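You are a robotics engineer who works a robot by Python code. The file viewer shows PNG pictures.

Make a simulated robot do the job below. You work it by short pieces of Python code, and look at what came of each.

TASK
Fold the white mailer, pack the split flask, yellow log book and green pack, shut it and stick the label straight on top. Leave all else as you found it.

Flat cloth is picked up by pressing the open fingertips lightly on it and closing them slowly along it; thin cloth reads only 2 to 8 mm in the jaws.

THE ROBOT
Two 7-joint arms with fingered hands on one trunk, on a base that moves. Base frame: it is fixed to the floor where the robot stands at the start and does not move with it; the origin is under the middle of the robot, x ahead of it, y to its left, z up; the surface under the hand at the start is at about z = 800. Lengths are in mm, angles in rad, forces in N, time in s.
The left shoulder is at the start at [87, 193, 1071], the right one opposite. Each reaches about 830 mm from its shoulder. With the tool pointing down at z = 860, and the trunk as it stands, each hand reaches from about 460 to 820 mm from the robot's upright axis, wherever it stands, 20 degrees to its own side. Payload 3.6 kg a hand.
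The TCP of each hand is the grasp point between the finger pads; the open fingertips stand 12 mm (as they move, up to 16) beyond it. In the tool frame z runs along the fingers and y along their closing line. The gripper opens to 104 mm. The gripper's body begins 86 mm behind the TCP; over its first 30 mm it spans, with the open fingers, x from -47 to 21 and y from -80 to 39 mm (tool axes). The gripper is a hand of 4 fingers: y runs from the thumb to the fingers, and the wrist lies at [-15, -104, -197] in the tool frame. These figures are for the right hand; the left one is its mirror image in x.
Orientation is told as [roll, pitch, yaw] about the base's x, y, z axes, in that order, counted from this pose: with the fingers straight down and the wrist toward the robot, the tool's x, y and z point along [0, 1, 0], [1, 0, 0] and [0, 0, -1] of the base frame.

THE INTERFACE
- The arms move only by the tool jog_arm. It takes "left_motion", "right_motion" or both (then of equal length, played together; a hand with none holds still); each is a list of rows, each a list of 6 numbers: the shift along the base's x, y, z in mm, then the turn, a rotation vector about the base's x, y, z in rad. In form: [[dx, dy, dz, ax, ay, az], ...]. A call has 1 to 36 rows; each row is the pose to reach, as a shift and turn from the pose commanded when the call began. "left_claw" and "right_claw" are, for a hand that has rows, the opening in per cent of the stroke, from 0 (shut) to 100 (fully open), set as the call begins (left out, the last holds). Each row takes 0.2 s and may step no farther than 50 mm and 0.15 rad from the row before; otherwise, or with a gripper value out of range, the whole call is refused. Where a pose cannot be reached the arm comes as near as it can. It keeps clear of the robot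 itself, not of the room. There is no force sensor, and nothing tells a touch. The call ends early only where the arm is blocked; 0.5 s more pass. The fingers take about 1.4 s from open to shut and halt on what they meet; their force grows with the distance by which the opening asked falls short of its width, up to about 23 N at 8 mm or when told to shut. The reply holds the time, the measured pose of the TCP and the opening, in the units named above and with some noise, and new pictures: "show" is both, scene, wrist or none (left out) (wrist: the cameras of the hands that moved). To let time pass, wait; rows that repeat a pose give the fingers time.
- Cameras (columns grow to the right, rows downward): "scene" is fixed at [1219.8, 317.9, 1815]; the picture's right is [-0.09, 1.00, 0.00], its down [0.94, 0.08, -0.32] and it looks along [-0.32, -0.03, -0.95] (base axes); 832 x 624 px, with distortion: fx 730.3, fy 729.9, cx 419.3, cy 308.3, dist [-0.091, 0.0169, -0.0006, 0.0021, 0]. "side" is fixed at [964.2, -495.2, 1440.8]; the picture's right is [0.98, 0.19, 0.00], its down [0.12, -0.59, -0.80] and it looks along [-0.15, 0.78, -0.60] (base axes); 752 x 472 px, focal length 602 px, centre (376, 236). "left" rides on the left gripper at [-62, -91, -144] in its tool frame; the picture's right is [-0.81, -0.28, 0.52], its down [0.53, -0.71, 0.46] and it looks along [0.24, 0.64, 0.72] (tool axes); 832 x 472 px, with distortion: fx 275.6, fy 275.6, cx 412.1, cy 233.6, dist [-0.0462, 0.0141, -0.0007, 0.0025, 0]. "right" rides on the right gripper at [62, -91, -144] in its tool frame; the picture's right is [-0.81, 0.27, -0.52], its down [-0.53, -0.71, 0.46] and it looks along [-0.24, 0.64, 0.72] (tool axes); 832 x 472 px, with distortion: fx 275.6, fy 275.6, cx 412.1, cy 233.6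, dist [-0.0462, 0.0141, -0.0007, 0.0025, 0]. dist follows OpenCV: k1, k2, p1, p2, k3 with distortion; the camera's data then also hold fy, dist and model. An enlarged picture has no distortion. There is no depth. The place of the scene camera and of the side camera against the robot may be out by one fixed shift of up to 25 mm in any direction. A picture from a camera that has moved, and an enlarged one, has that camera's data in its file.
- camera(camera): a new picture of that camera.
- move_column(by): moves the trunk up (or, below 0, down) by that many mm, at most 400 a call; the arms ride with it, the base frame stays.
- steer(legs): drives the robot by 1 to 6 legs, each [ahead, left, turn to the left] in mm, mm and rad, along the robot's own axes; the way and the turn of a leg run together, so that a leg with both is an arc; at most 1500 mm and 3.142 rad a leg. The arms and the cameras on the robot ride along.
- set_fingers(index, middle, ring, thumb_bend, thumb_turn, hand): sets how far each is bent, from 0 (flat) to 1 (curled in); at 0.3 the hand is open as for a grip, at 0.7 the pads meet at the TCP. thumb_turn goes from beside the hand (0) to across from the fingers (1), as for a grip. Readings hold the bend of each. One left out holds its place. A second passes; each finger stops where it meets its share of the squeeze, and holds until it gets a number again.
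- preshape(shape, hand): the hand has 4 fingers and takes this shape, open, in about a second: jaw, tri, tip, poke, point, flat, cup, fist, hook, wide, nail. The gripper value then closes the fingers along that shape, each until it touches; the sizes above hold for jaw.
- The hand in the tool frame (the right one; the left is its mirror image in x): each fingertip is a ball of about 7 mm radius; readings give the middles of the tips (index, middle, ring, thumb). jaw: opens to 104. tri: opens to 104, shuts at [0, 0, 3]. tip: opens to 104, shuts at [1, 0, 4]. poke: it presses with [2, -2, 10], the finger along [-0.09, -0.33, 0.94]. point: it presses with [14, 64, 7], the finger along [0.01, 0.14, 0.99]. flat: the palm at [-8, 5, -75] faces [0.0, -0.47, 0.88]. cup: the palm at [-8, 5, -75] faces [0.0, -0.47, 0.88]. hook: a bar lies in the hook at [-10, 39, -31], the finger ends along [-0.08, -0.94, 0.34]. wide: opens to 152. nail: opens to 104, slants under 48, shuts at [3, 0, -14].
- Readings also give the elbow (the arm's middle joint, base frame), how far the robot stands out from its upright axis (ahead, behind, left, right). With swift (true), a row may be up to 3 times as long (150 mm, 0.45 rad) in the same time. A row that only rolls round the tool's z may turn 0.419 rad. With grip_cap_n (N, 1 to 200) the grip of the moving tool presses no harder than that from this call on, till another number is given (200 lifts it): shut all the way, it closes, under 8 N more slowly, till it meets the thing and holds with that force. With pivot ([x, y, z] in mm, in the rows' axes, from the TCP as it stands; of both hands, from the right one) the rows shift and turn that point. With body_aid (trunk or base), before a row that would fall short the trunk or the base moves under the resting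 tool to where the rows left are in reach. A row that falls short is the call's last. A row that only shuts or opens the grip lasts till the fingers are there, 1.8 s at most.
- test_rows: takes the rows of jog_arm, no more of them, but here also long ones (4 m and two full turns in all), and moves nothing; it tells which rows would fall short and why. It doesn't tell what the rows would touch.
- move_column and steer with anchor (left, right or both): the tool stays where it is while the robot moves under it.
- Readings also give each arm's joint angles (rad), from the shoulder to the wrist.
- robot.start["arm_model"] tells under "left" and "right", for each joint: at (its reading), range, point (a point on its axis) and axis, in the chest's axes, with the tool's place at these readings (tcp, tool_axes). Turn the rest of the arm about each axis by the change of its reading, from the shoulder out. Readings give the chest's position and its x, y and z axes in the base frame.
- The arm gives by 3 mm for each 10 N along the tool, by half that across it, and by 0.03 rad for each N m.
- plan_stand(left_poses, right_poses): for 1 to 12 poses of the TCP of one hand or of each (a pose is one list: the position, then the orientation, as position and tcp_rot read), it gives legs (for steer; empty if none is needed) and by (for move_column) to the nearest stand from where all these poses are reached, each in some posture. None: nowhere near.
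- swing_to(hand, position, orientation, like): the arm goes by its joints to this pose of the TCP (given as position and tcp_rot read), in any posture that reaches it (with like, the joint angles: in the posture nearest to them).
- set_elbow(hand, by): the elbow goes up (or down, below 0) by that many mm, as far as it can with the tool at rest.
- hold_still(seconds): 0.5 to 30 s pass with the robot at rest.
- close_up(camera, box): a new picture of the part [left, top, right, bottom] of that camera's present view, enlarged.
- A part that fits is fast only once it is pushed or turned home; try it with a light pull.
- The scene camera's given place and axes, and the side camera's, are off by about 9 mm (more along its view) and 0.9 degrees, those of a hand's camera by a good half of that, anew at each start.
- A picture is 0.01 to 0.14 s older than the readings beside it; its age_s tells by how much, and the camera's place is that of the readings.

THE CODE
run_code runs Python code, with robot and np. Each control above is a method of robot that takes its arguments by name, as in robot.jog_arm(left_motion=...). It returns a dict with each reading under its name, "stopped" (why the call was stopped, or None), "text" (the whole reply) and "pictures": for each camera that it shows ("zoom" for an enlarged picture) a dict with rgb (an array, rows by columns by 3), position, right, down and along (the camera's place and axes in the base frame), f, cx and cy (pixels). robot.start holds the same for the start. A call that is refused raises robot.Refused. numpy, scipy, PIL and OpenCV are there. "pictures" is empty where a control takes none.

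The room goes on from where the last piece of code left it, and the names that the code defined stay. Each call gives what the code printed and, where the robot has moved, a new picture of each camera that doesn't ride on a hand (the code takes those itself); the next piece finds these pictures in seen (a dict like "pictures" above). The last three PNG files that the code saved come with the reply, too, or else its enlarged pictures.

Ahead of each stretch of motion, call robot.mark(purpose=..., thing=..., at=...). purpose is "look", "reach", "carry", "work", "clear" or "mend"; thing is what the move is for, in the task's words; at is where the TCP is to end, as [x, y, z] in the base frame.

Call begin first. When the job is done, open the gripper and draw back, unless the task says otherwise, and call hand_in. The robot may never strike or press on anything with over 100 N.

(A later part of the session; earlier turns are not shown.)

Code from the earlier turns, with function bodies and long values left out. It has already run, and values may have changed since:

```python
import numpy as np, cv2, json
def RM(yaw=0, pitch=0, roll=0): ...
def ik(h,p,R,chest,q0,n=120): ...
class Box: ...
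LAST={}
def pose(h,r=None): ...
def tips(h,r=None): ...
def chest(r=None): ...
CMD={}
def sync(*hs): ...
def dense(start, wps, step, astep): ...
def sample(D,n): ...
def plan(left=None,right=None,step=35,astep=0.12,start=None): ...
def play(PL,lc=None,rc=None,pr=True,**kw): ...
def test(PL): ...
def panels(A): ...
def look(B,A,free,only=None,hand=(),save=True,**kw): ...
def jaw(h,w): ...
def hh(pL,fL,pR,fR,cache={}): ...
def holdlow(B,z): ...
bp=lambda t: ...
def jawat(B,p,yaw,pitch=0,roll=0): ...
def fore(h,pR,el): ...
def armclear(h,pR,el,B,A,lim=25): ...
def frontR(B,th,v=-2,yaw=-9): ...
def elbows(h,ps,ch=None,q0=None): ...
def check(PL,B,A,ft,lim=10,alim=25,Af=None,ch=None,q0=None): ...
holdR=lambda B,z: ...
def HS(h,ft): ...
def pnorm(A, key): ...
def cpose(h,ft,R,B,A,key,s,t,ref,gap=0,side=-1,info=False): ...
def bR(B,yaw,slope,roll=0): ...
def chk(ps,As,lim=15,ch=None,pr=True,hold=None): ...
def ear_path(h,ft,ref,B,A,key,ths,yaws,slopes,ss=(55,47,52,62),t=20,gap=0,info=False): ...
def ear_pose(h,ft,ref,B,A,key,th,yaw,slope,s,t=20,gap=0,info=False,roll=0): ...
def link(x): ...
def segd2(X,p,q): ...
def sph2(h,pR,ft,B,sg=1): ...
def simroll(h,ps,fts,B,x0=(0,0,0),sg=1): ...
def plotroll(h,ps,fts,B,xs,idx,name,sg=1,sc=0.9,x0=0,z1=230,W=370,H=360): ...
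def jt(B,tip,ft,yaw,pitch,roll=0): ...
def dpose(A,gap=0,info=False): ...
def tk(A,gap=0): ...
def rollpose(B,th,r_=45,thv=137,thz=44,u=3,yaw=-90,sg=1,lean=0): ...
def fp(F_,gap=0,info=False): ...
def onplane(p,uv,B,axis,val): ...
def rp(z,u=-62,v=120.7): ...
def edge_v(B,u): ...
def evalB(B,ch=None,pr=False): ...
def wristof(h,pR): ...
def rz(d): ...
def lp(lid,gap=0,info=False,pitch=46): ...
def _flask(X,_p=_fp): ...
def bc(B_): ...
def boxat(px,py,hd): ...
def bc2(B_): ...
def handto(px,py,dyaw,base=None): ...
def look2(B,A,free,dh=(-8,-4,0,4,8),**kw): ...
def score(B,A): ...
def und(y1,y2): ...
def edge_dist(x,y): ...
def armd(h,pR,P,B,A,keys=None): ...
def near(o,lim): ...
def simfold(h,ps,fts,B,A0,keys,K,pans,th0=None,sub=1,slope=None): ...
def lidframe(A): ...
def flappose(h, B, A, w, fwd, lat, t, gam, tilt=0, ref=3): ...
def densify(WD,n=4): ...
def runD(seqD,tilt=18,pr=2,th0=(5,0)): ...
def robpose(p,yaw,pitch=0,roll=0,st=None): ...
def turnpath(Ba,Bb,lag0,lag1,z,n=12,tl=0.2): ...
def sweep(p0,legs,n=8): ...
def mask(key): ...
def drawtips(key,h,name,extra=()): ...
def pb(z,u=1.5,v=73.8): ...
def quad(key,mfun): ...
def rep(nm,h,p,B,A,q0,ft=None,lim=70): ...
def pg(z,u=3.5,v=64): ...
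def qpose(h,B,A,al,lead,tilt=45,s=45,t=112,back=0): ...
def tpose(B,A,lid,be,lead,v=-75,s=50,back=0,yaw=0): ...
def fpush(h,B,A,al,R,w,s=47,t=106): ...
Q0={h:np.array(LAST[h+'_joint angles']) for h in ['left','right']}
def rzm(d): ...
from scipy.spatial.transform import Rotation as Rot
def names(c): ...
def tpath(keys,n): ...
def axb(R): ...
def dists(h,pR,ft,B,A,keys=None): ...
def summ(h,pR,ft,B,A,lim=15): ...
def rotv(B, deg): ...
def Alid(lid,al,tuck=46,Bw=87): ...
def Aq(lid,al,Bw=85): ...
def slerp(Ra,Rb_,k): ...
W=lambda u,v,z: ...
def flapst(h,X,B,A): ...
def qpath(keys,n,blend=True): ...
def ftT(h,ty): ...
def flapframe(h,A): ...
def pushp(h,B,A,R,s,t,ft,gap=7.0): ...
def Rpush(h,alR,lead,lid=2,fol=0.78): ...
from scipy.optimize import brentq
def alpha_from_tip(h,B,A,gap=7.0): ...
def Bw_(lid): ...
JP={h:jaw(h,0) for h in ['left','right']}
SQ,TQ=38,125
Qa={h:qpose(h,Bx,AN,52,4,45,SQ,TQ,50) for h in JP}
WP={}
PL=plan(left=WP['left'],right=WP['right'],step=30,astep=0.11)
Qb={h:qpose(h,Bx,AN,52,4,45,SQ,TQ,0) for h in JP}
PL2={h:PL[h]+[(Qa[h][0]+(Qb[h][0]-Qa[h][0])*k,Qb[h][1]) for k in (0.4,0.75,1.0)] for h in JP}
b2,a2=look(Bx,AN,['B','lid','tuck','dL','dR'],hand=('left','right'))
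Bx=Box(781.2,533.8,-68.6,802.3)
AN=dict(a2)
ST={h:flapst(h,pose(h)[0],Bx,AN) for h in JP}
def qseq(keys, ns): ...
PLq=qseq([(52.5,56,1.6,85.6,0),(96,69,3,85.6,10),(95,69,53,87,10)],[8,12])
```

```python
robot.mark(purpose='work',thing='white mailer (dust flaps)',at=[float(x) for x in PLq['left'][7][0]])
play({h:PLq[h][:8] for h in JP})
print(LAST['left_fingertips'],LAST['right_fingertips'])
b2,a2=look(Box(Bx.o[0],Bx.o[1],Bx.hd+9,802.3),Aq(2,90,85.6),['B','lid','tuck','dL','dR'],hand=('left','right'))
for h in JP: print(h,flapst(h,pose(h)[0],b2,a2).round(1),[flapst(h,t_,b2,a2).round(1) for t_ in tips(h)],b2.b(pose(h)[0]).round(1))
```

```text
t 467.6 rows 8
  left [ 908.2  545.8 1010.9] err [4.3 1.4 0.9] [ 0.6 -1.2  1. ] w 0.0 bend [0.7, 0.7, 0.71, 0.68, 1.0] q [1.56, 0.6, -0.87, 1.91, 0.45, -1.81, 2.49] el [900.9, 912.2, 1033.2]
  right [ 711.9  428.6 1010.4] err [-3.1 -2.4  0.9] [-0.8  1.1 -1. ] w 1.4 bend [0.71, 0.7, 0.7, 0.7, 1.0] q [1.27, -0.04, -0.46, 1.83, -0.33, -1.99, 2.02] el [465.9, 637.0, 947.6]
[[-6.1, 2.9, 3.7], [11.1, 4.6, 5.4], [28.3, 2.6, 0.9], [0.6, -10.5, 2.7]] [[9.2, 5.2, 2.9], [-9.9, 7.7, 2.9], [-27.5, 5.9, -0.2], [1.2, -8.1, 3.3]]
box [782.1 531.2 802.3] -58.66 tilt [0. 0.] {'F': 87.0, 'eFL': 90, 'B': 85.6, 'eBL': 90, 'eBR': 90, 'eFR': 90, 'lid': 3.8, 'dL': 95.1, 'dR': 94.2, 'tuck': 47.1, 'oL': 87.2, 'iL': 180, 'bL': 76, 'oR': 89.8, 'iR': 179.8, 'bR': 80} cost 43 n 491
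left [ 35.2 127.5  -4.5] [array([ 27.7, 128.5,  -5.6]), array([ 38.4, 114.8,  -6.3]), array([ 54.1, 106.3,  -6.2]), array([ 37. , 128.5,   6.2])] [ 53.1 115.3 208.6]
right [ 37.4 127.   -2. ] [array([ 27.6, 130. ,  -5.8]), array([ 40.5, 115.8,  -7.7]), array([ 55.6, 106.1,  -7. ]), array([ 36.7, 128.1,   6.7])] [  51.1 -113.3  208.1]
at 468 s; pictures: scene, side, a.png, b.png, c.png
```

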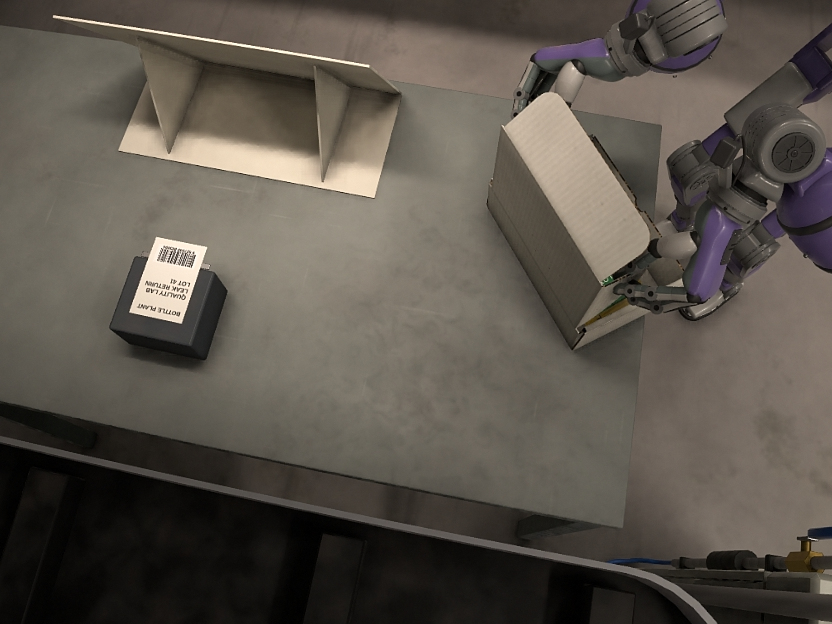

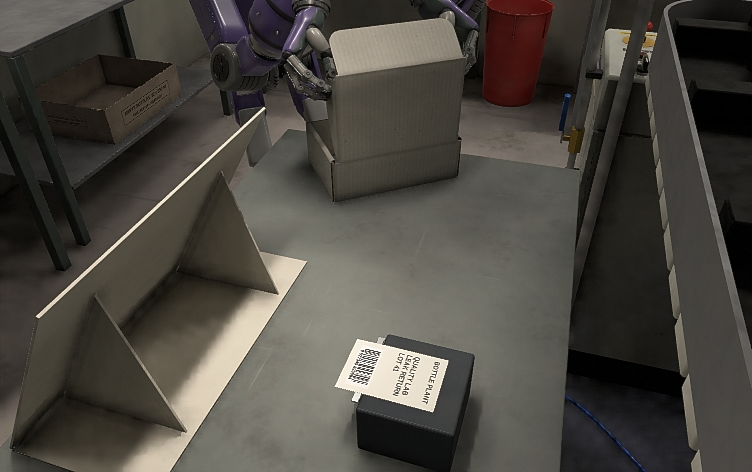

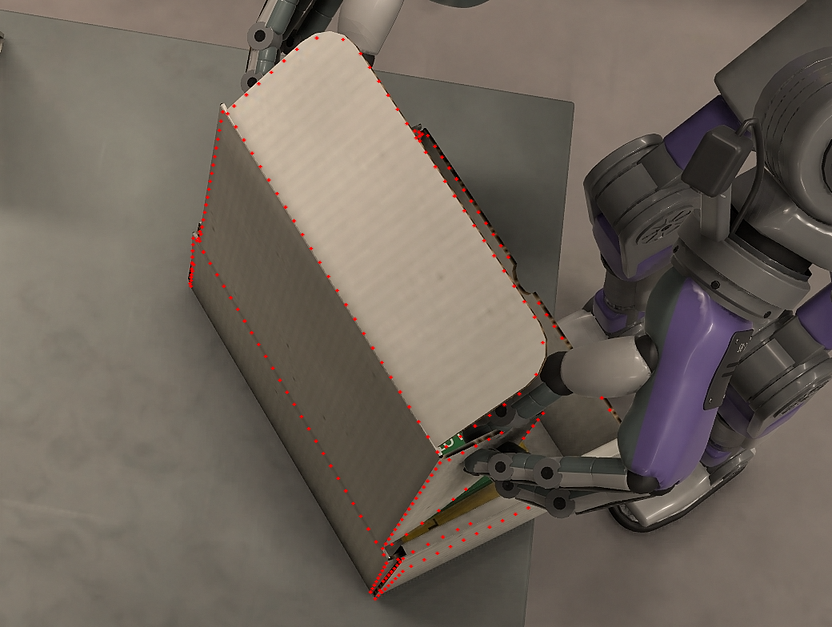

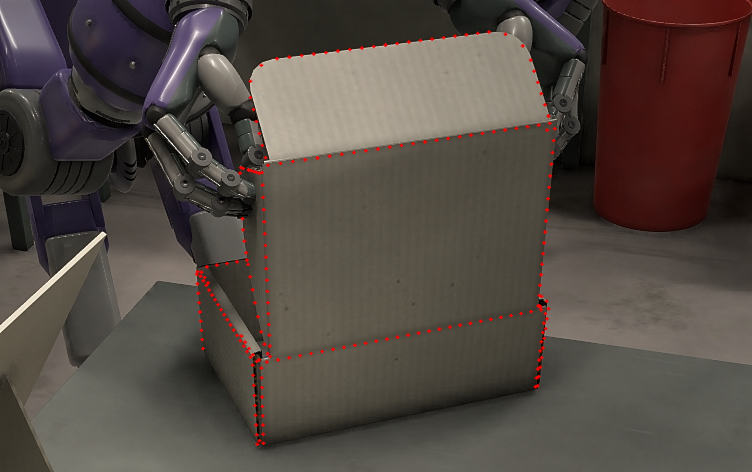

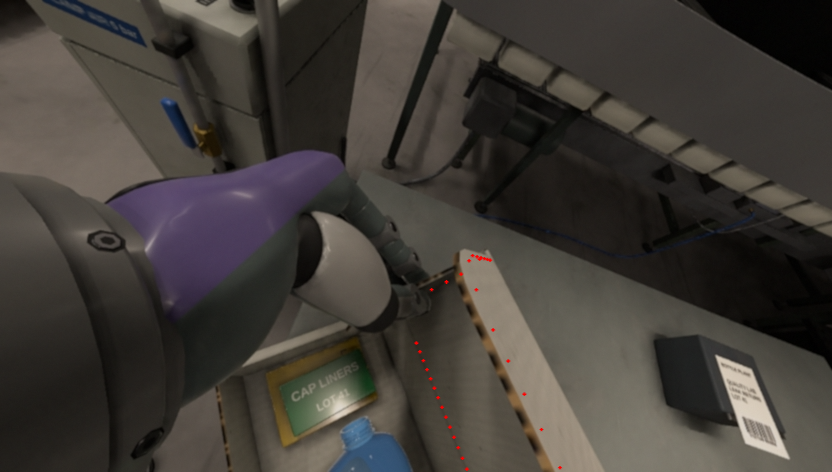

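```python
Bx=b2; AN=dict(a2); AN['tuck']=48
ST={h:flapst(h,pose(h)[0],Bx,AN) for h in JP}
def qseq2(keys,ns,blend=None):
    K=np.array(keys,float); ts=[0]
    for i,n in enumerate(ns): ts+=list(np.linspace(i,i+1,n+1)[1:])
    out={}
    for h in JP:
        ps=[]
        for t_ in ts:
            al,ha,lid,Bw=[np.interp(t_,np.arange(len(K)),K[:,j]) for j in range(4)]
            ps.append(qpose(h,Bx,Aq(lid,al,Bw),al,ha-al,45,ST[h][0],ST[h][1],0))
        dp=CMD[h][0]-ps[0][0]; dr=Rot.from_matrix(CMD[h][1]@ps[0][1].T).as_rotvec()
        print(h,Bx.R.T@dp,np.degrees(dr))
        out[h]=[(p_[0]+dp,Rot.from_rotvec(dr).as_matrix()@p_[1]) for p_ in ps[1:]]
    return out
PLq=qseq2([(96,69,AN['lid'],85.6),(95,69,28,87),(93,69,53,87.5)],[6,6])
robot.mark(purpose='work',thing='white mailer (lid with dust flaps)',at=[float(x) for x in PLq['left'][-1][0]])
play({h:PLq[h][:6] for h in JP})
print(LAST['left_fingertips'],LAST['right_fingertips'])
b2,a2=look(Bx,Aq(26,93,87),['B','lid','tuck','dL','dR'],hand=('right','left'))
for h in JP: print(h,flapst(h,pose(h)[0],b2,a2).round(1),b2.b(pose(h)[0]).round(1))
```

```text
left [-1.5  0.6 -0.9] [0.7 0.4 0.1]
right [-0.7  0.7 -0.9] [0.7 0.4 0.1]
t 469.3 rows 6
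  left [882.7 591.5 983.2] err [6.3 0.7 0.2] [ 0.3 -1.1  1.3] w 0.0 bend [0.71, 0.7, 0.71, 0.68, 1.0] q [1.13, 0.72, -0.88, 2.24, -0.19, -1.57, 2.71] el [874.8, 1000.0, 961.5]
  right [683.6 476.1 982.4] err [-3.  -0.3  0.8] [-0.4  0.8 -1.4] w 1.5 bend [0.7, 0.7, 0.71, 0.7, 1.0] q [0.92, 0.18, -0.74, 2.15, -0.62, -1.66, 2.37] el [366.2, 671.9, 880.6]
[[-4.4, 2.9, 4.0], [13.7, 5.1, 5.0], [28.3, 2.6, 0.9], [0.9, -10.4, 2.9]] [[4.5, 5.7, 3.5], [-9.9, 8.1, 4.1], [-27.1, 5.5, -0.3], [1.2, -7.3, 3.7]]
box [782.8 531.9 802.3] -59.43 tilt [0. 0.] {'F': 87.0, 'eFL': 90, 'B': 89.9, 'eBL': 90, 'eBR': 90, 'eFR': 90, 'lid': 23.2, 'dL': 95.2, 'dR': 81.3, 'tuck': 50.2, 'oL': 87.2, 'iL': 180, 'bL': 76, 'oR': 89.8, 'iR': 179.8, 'bR': 80} cost 37 n 521
left [ 35.4 123.9  -5.6] [ -0.5 116.3 180.9]
right [ 37.3 124.    6. ] [  -2.4 -113.8  180.1]
at 469 s; pictures: scene, side, a.png, b.png, c.png
```

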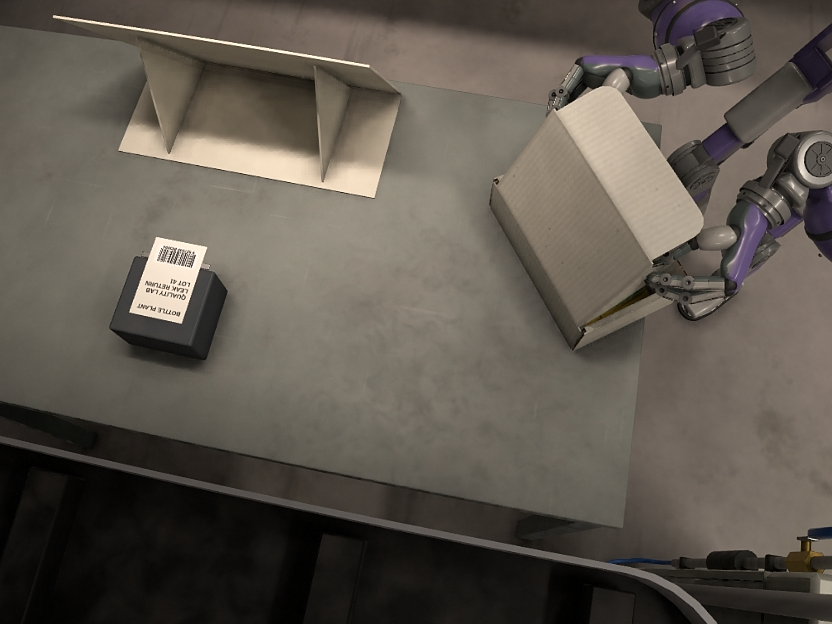

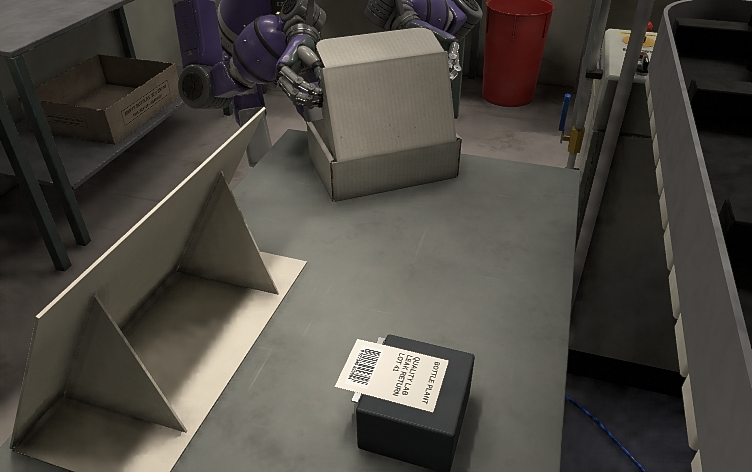

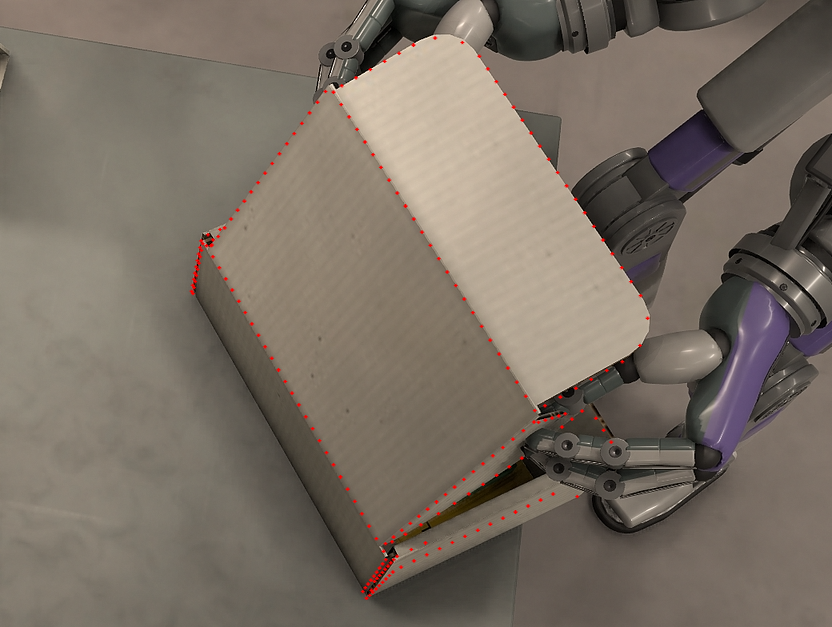

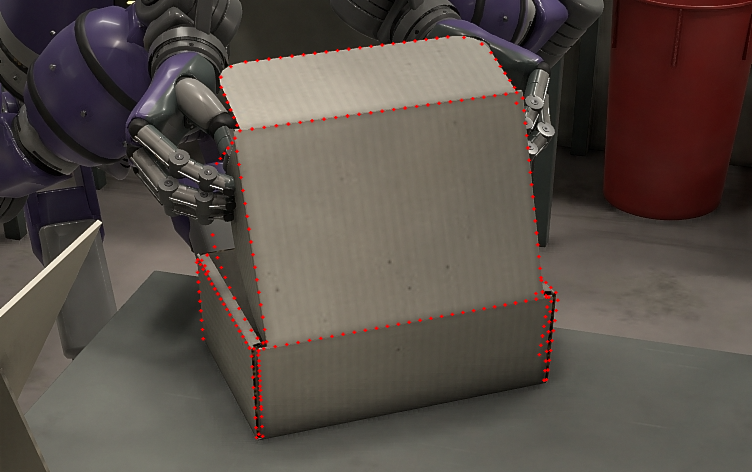

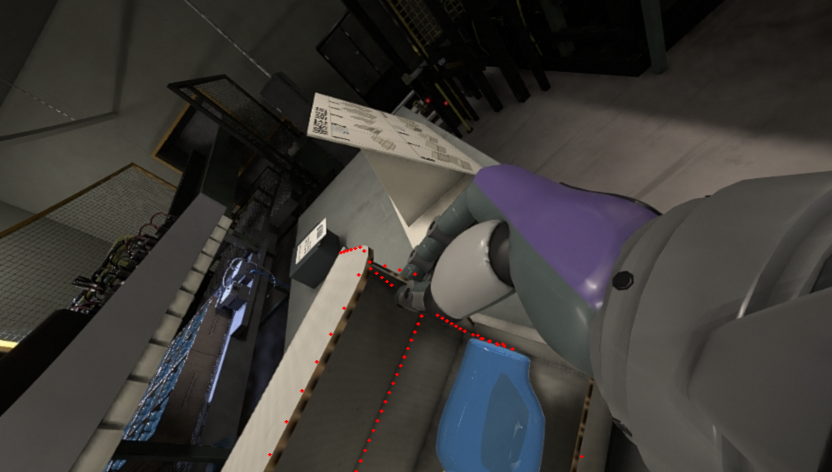

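```python
play({h:PLq[h][6:] for h in JP})
print(LAST['left_fingertips'],LAST['right_fingertips'])
b2,a2=look(b2,Aq(50,92,90),['B','lid','tuck'],hand=('right','left'))
for h in JP: print(h,flapst(h,pose(h)[0],b2,a2).round(1),b2.b(pose(h)[0]).round(1))
```

```text
t 471.2 rows 6
  left [862.6 622.3 936. ] err [ 3.8  0.3 -0.3] [-0.4 -0.3  1.2] w 0.0 bend [0.71, 0.7, 0.71, 0.69, 1.0] q [0.51, 0.48, -0.59, 2.08, -1.12, -0.98, 3.0] el [755.6, 1082.8, 871.7]
  right [665.3 504.2 934.8] err [-1.9 -1.4  0.6] [-0.4 -0.2 -1. ] w 1.1 bend [0.71, 0.69, 0.71, 0.7, 1.0] q [0.71, 0.34, -0.94, 1.97, -1.23, -1.32, 2.98] el [289.0, 705.0, 862.4]
[[-3.6, 3.8, 4.4], [10.1, 4.7, 4.9], [28.3, 2.6, 0.9], [0.3, -9.5, 2.9]] [[4.5, 5.7, 3.5], [-11.3, 7.9, 4.2], [-26.6, 6.4, -0.7], [-0.3, -7.4, 3.3]]
box [783.3 530.2 802.3] -59.15 tilt [0. 0.] {'F': 87.0, 'eFL': 90, 'B': 91.3, 'eBL': 90, 'eBR': 90, 'eFR': 90, 'lid': 48.2, 'dL': 92, 'dR': 92, 'tuck': 50.7, 'oL': 87.2, 'iL': 180, 'bL': 76, 'oR': 89.8, 'iR': 179.8, 'bR': 80} cost 36 n 512
left [ 36.3 123.6  -2.6] [-38.4 115.3 133.7]
right [ 37.1 122.7  -2. ] [ -38.2 -114.7  132.5]
at 471 s; pictures: scene, side, a.png, b.png, c.png
```

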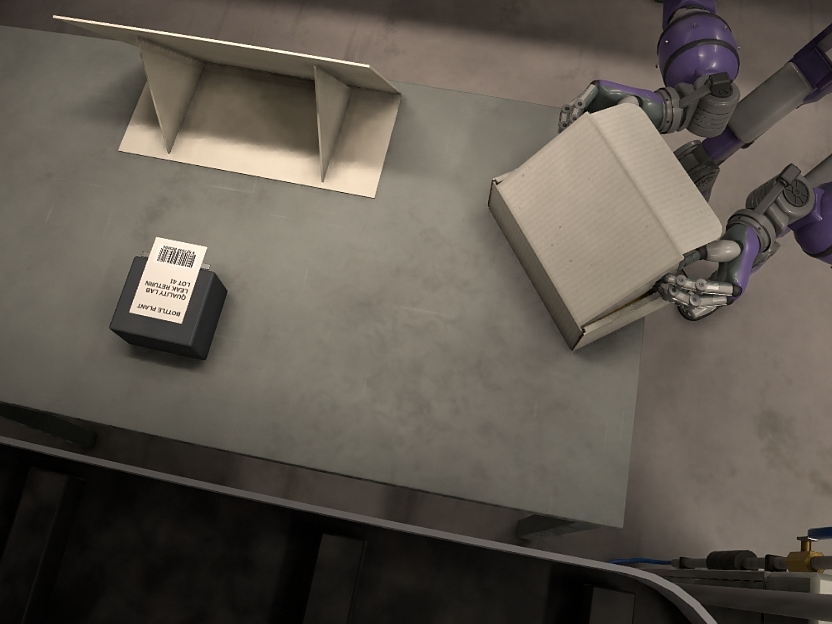

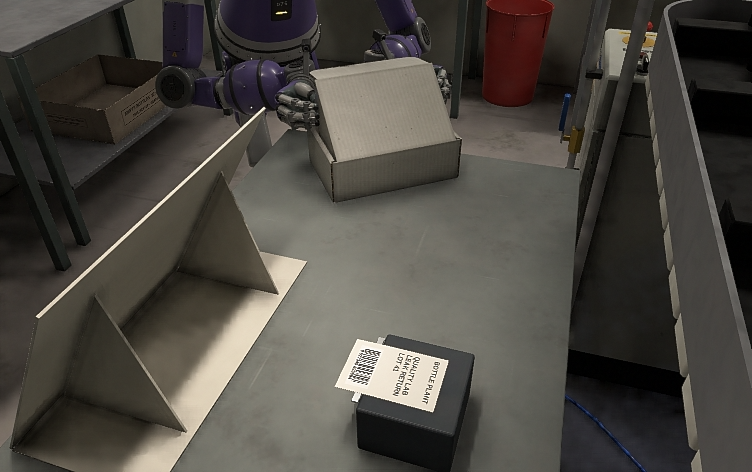

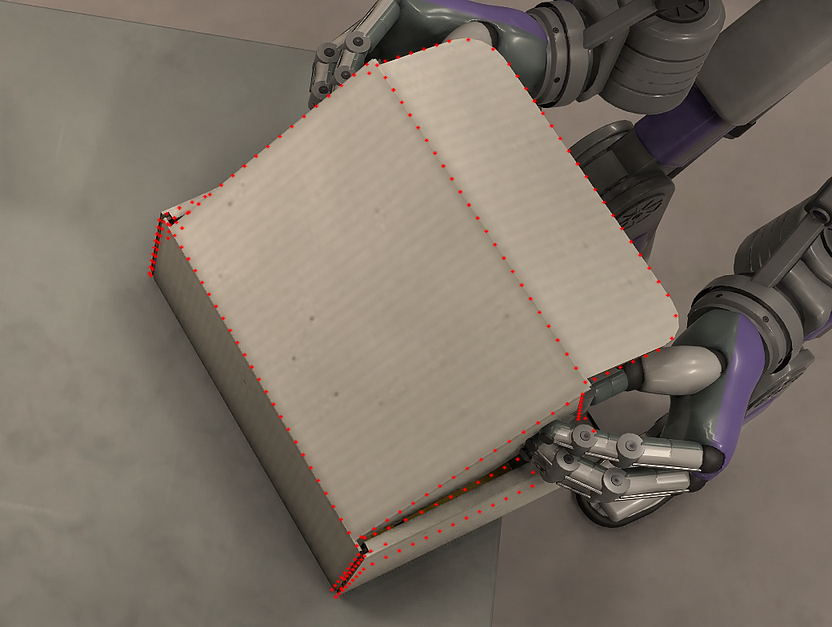

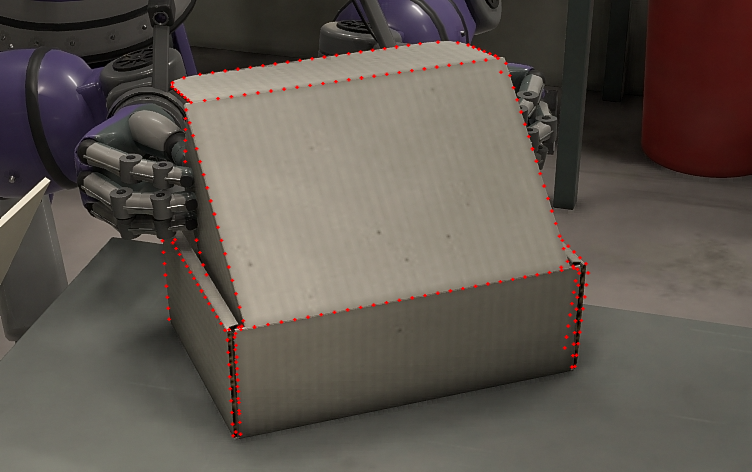

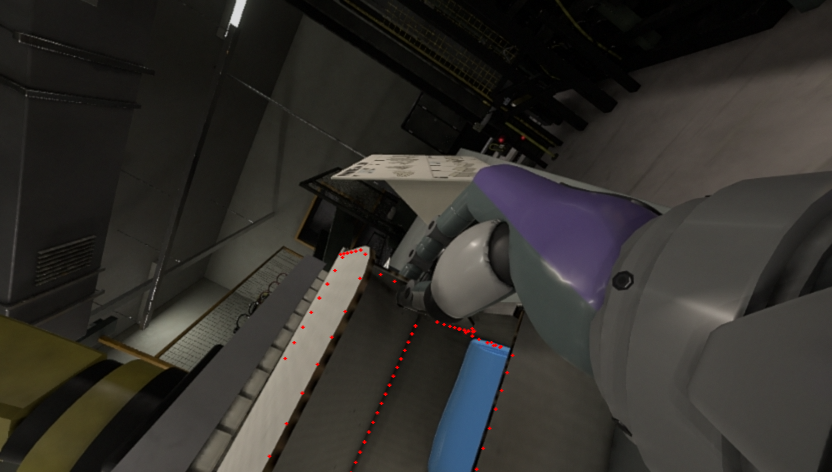

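```python
Bx=b2; AN=dict(a2); AN['dL']=AN['dR']=88; AN['tuck']=50
print(lidframe(AN)); print(panels(AN)['F'])
def Ad(phi,be,Bw=91):
    A=dict(AN); A['B']=Bw; A['lid']=180-Bw-phi; A['tuck']=be; A['dL']=A['dR']=87.5; return A
print(lidframe(Ad(40.5,50))[1], np.cos(np.radians(40.5)))
def cornerpose(h,B,A,v,w,tf=None,st=None,gf=8.0,gt=8.0,ft=None):
    # jaw of width w: middle finger ball on the lid, thumb ball on the tuck; one of tf/st fixed
    ft=jaw(h,w) if ft is None else ft
    P=panels(A); o,d,e,_=P['lid']; n=np.array([d[2],0,-d[0]])
    ot,dt,_,_=P['tuck']; nt=np.array([dt[2],0,-dt[0]])
    yv=ft[1]-ft[3]; L=np.hypot(yv[1],yv[2])
    F=lambda t:o+t*d+gf*n; T_=lambda s:ot+s*dt+gt*nt
    if st is None: st=brentq(lambda s:np.linalg.norm(F(tf)-T_(s))-L,0,100)
    else: tf=brentq(lambda t:np.linalg.norm(F(t)-T_(st))-L,60,175)
    g=F(tf)-T_(st); pitch=np.degrees(np.arctan2(g[2],g[0])+np.arctan2(yv[2],yv[1]))
    R=RM(B.hd,pitch,0)
    x=T_(st)+np.array([0,v,0])
    return (B.w(*x)-R@ft[3],R),(round(tf,1),round(st,1),round(pitch,1))
print(axb(RM(Bx.hd,30,0)).T)
for phi,be,w_ in [(40.5,50,54),(40.5,63,54),(36,88,50),(32,108,44),(29,109,44),(22,106,44)]:
    A_=Ad(phi,be); p_,inf=cornerpose('left',Bx,A_,-45,w_,st=45)
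    P_=panels(A_)['tuck']; q,e,an,P=ik('left',*p_,chest(),Q0['left'])
    print(phi,be,inf,'tip',(P_[0]+77*P_[1]).round()[[0,2]],Bx.b(p_[0]).round(),summ('left',p_,jaw('left',w_),Bx,A_,12),round(e),q.round(1))
```

```text
(array([79.2,  0. , 81. ]), array([-0.8,  0. ,  0.6]), array([-0.6,  0. , -0.8]))
(array([-81. ,  -0. ,  -1.5]), array([-0.1,  0. ,  1. ]), array([0., 1., 0.]), [(0, -122.5), (83, -122.5), (83, 122.5), (0, 122.5)])
[-0.8  0.   0.6] 0.7604059656000309
[[-0.   1.   0. ]
 [ 0.9  0.   0.5]
 [ 0.5  0.  -0.9]]
40.5 50 (136.0, 45, np.float64(-6.3)) tip [-117.  172.] [-52. -45. 184.] lid:middle_tip -2; lid:middle3 6; tuck:thumb_tip -3 0 [ 2.2  0.4 -1.6  1.9  1.2 -1.5  1.4]
40.5 63 (133.8, 45, np.float64(1.1)) tip [-112.  155.] [-51. -45. 178.] lid:middle_tip -2; lid:index3 6; tuck:thumb_tip -2 0 [ 2.2  0.5 -1.6  2.   1.  -1.5  1.5]
36 88 (130.5, 45, np.float64(19.7)) tip [-96. 114.] [-53. -45. 158.] lid:middle_tip -2; lid:index3 6; tuck:thumb_tip -3 0 [ 2.   0.5 -1.7  2.2  0.5 -1.6  1.7]
32 108 (127.3, 45, np.float64(34.2)) tip [-74.  91.] [-51. -45. 143.] lid:middle_tip -2; lid:index3 5; tuck:thumb_tip -2 0 [ 1.9  0.5 -1.8  2.2  0.  -1.7  1.7]
29 109 (126.2, 45, np.float64(37.0)) tip [-73.  82.] [-53. -45. 135.] lid:middle_tip -2; lid:index3 5; tuck:thumb_tip -3 0 [ 1.8  0.5 -1.8  2.2 -0.1 -1.7  1.7]
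22 106 (129.3, 45, np.float64(44.7)) tip [-76.  64.] [-61. -45. 120.] F:thumb_tip 5; lid:middle_tip -2; lid:index3 5; tuck:thumb_tip -3 0 [ 1.7  0.5 -1.8  2.2 -0.4 -1.7  1.7]
at 471 s; pictures: none, as the robot has not moved
```

```python
S1={}
for h,sg,dha in (('left',1,2),('right',-1,11)):
    x=Bx.b(CMD[h][0]); x[1]=sg*115.3
    dR=qpose(h,Bx,AN,90,69+dha-90,45,37,124,0)[1]@qpose(h,Bx,AN,90,69-90,45,37,124,0)[1].T
    S1[h]=(Bx.w(*x),dR@CMD[h][1]); print(h,Bx.b(CMD[h][0]).round(1),x.round(1),axb(S1[h][1]).T.tolist(),summ(h,S1[h],JP[h],Bx,AN,12))
print('hh',hh(S1['left'],JP['left'],S1['right'],JP['right']))
LC0,_=cornerpose('left',Bx,Ad(40.5,50),-45,54,st=45); LC1,_=cornerpose('left',Bx,Ad(40.5,63),-45,54,st=45)
p_,R_=S1['left']; x=Bx.b(p_)
print(np.degrees(Rot.from_matrix(LC0[1]@R_.T).magnitude()))
Lw1=[(Bx.w(x[0]-38,x[1]+13,x[2]-2),R_),(Bx.w(x[0]-47,x[1]+48,x[2]+2),R_)]
Lw2=[(Bx.w(-88,178,185),slerp(R_,LC0[1],0.25)),(Bx.w(-78,140,240),slerp(R_,LC0[1],0.6)),(Bx.w(-58,30,240),slerp(R_,LC0[1],0.9)),(LC0[0]+np.array([0,0,26]),LC0[1])]
PL1=plan(left=Lw1,step=20,start={'left':S1['left']}) if False else {'left':sample(dense(S1['left'],Lw1,20,0.1),4)}
PL2={'left':sample(dense(Lw1[-1],Lw2,35,0.12),16)}
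prev=S1['left']
for k,PLx,w_ in ((1,PL1,24),(2,PL2,54)):
    for p2 in PLx['left']:
        print(k,Bx.b(p2[0]).round(),round(np.linalg.norm(p2[0]-prev[0])),round(Rot.from_matrix(p2[1]@prev[1].T).magnitude(),2),summ('left',p2,jaw('left',w_),Bx,AN,14),'hh',round(hh(p2,jaw('left',w_),S1['right'],JP['right']))); prev=p2
print(summ('left',S1['left'],jaw('left',24),Bx,AN,14), hh(LC1,jaw('left',54),S1['right'],JP['right']), summ('right',S1['right'],JP['right'],Bx,Ad(40.5,63),14))
```

```text
left [-40.1 111.9 134. ] [-40.1 115.3 134. ] [[0.08, -0.04, -1.0], [0.33, 0.94, -0.01], [0.94, -0.33, 0.09]] dL:ring_tip -7; dL:ring3 1; dL:thumb_tip -3
right [ -38.4 -112.3  131.9] [ -38.4 -115.3  131.9] [[-0.09, -0.04, 1.0], [0.2, -0.98, -0.02], [0.98, 0.2, 0.09]] dR:ring_tip -7; dR:ring3 0; dR:thumb_tip -3; oR:ring3 12; bR:ring_tip 12; bR:ring3 11; iR:ring_tip 12; iR:ring3 12
hh 45.99689835454873
116.66432102045155
1 [-58. 121. 133.] 19 0.0 dL:middle_tip 12; dL:thumb_tip 5 hh 54
1 [-76. 128. 132.] 19 0.0 dL:thumb_tip 14 hh 65
1 [-82. 145. 134.] 18 0.0  hh 83
1 [-87. 163. 136.] 19 0.0  hh 102
2 [-87. 167. 149.] 13 0.13  hh 125
2 [-88. 171. 161.] 13 0.13  hh 149
2 [-88. 175. 174.] 13 0.13  hh 174
2 [-88. 177. 186.] 13 0.13  hh 189
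2 [-86. 170. 197.] 13 0.13  hh 188
2 [-84. 163. 207.] 13 0.13  hh 186
2 [-82. 156. 217.] 13 0.13  hh 184
2 [-80. 149. 227.] 13 0.13  hh 183
2 [-78. 142. 237.] 13 0.13  hh 184
2 [-75. 122. 240.] 20 0.13  hh 173
2 [-70.  99. 240.] 24 0.13  hh 159
2 [-66.  75. 240.] 24 0.13  hh 146
2 [-62.  51. 240.] 24 0.13  hh 135
2 [-58.  26. 238.] 25 0.13  hh 125
2 [-55.  -9. 224.] 38 0.1  hh 108
2 [-52. -45. 210.] 38 0.1  hh 77
dL:middle_tip 6; dL:thumb_tip 9 51.694746027877 tuck:thumb1 12; dR:ring_tip -7; dR:ring3 -0; dR:thumb_tip -2; oR:ring3 12; bR:ring_tip 12; bR:ring3 11; iR:ring_tip 12; iR:ring3 12
at 471 s; pictures: none, as the robot has not moved
```

```python
robot.mark(purpose='work',thing='white mailer (lid with dust flaps)',at=[float(x) for x in S1['right'][0]])
PL={h:sample(dense(CMD[h],[S1[h]],20,0.1),3) for h in JP}
play(PL)
print(LAST['left_fingertips'],LAST['right_fingertips'])
robot.mark(purpose='clear',thing='white mailer (left dust flap)',at=[float(x) for x in Lw1[-1][0]])
rows=[S1['left'],(S1['left'][0]+(PL1['left'][0][0]-S1['left'][0])*0.1,S1['left'][1])]+PL1['left']
play({'left':rows},lc=23)
b2,a2=look(Bx,AN,['B','lid','tuck'],hand=('left','right'))
print(b2.b(pose('right')[0]).round(1))
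```

```text
t 472.3 rows 3
  left [864.2 623.3 935.2] err [ 2.5 -0.5 -1.1] [-0.3 -0.4  0.7] w 0.0 bend [0.71, 0.71, 0.71, 0.69, 1.0] q [0.46, 0.39, -0.52, 2.06, -1.17, -0.92, 2.96] el [728.5, 1076.0, 859.8]
  right [664.4 504.  933.3] err [-0.2 -0.1 -0.9] [-0.5 -0.1 -0.2] w 0.1 bend [0.71, 0.71, 0.71, 0.7, 1.0] q [0.72, 0.2, -0.92, 1.86, -1.32, -1.47, 2.96] el [326.6, 725.1, 855.2]
[[-7.1, 2.7, 3.8], [11.5, 4.4, 3.9], [28.3, 2.6, 0.9], [0.3, -9.5, 2.9]] [[5.2, 4.6, 3.5], [-12.0, 5.4, 2.9], [-27.2, 4.6, -0.5], [0.7, -6.6, 3.3]]
t 474.9 rows 6
  left [879.5 687.2 933.9] err [ 0.6 -1.5 -4.4] [-0.2 -0.1 -0.1] w 22.5 bend [0.61, 0.61, 0.61, 0.61, 1.0] q [0.18, 0.29, -0.21, 2.2, -1.15, -0.62, 2.9] el [667.3, 1132.5, 858.5]
box [783.4 528.5 802.3] -58.97 tilt [0. 0.] {'F': 87.0, 'eFL': 90, 'B': 91.8, 'eBL': 90, 'eBR': 90, 'eFR': 90, 'lid': 47.9, 'dL': 88, 'dR': 88, 'tuck': 50.9, 'oL': 87.2, 'iL': 180, 'bL': 76, 'oR': 89.8, 'iR': 179.8, 'bR': 80} cost 59 n 655
[ -40.2 -114.6  131.2]
at 475 s; pictures: scene, side, a.png, b.png, c.png
```

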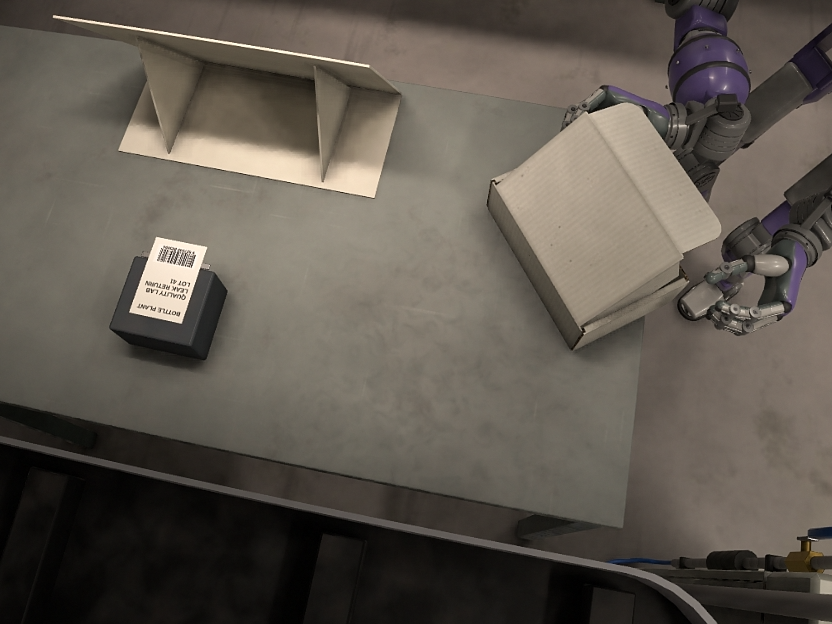

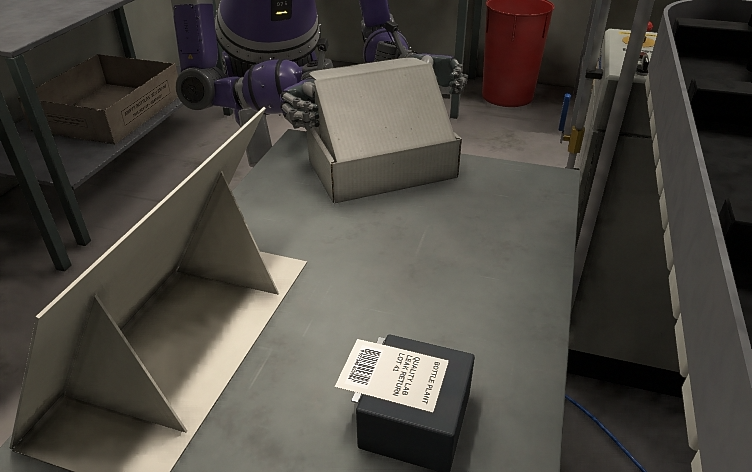

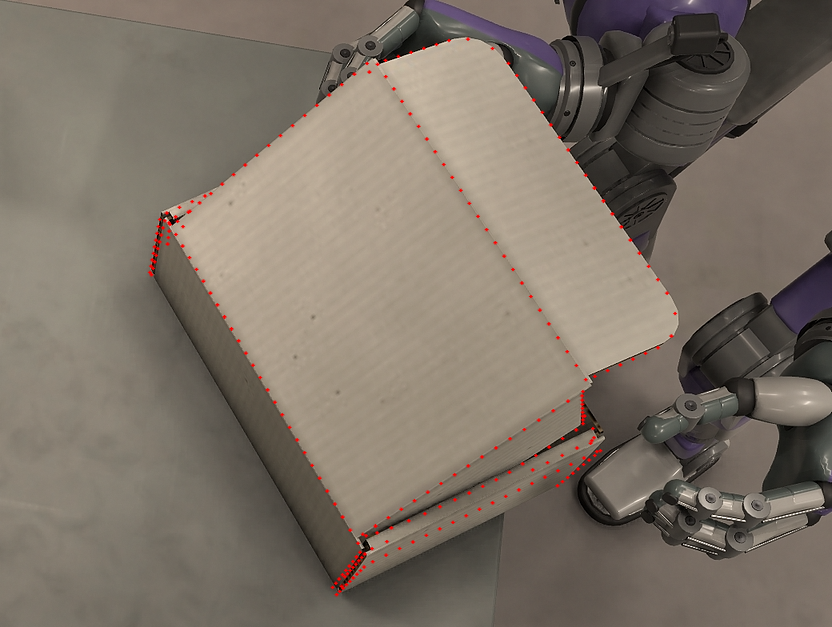

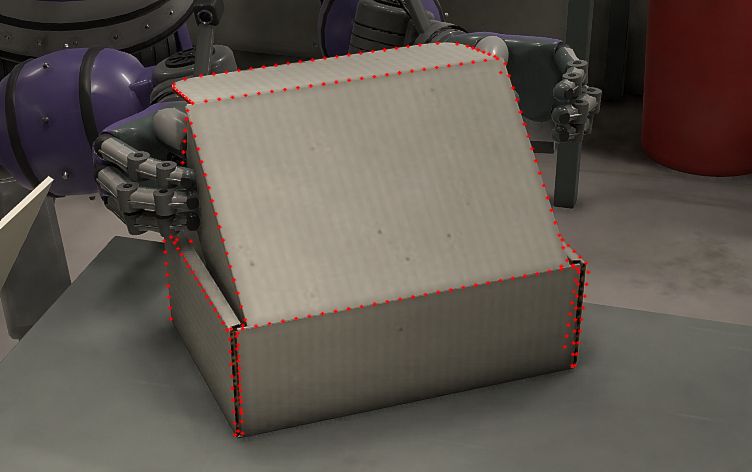

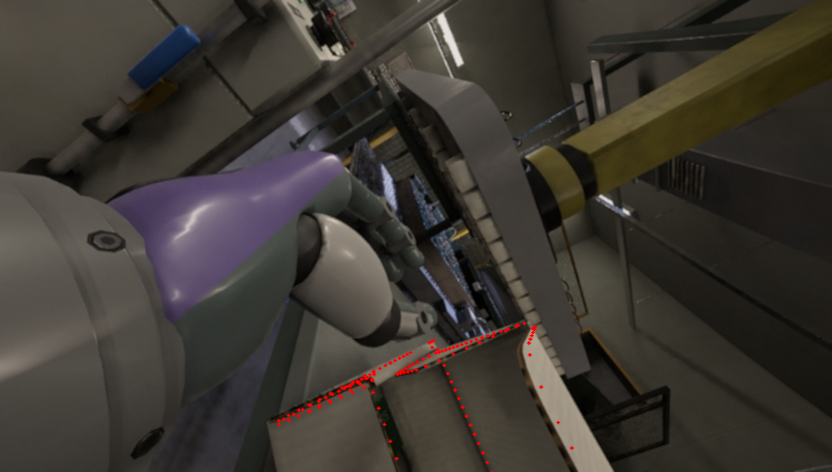

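```python
Bx=b2; AN=dict(a2)
LC0,_=cornerpose('left',Bx,Ad(40.3,50,91.5),-45,54,st=45)
R_=CMD['left'][1]
Lw2=[(Bx.w(-88,178,185),slerp(R_,LC0[1],0.25)),(Bx.w(-78,140,240),slerp(R_,LC0[1],0.6)),(Bx.w(-58,30,240),slerp(R_,LC0[1],0.9)),(LC0[0]+np.array([0,0,22]),LC0[1])]
PL2={'left':sample(dense(CMD['left'],Lw2,35,0.12),16)}
r=test(PL2)
assert r['text'].startswith('every row')
robot.mark(purpose='reach',thing='white mailer (lid and tuck flap)',at=[float(x) for x in Lw2[-1][0]])
play(PL2,lc=52)
print(LAST['left_fingertips'])
b2,a2=look(Bx,AN,['B','lid','tuck'],hand=('left','right'))
print([b2.b(t_).round(1) for t_ in tips('left')])
```

```text
every row is in reach
left fingertips at the last pose, as now bent (base frame): [[722.0, 531.0, 1000.0], [737.0, 539.0, 1000.0], [751.0, 546.0, 1004.0], [707.0, 567.0, 1006.0]]
t 478.6 rows 16
  left [ 718.   550.4 1010.3] err [ 0.5 -0.4  2.9] [ 0.4 -0.  -0.1] w 51.9 bend [0.49, 0.49, 0.49, 0.5, 1.0] q [1.92, 0.37, -1.18, 1.84, 0.97, -1.79, 1.23] el [870.9, 829.6, 1114.5]
[[-5.8, 33.5, 3.3], [10.7, 33.4, 3.8], [26.8, 35.9, -0.5], [-0.2, -34.9, 2.8]]
box [783.5 528.8 802.3] -58.78 tilt [0. 0.] {'F': 87.0, 'eFL': 90, 'B': 91.6, 'eBL': 90, 'eBR': 90, 'eFR': 90, 'lid': 47.9, 'dL': 88, 'dR': 88, 'tuck': 50.7, 'oL': 87.2, 'iL': 180, 'bL': 76, 'oR': 89.8, 'iR': 179.8, 'bR': 80} cost 50 n 611
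[array([-19.6, -50.8, 201. ]), array([-19.6, -34.3, 200.6]), array([-16.6, -18.2, 204.6]), array([-87.5, -44.9, 209.1])]
at 479 s; pictures: scene, side, a.png, b.png, c.png
```

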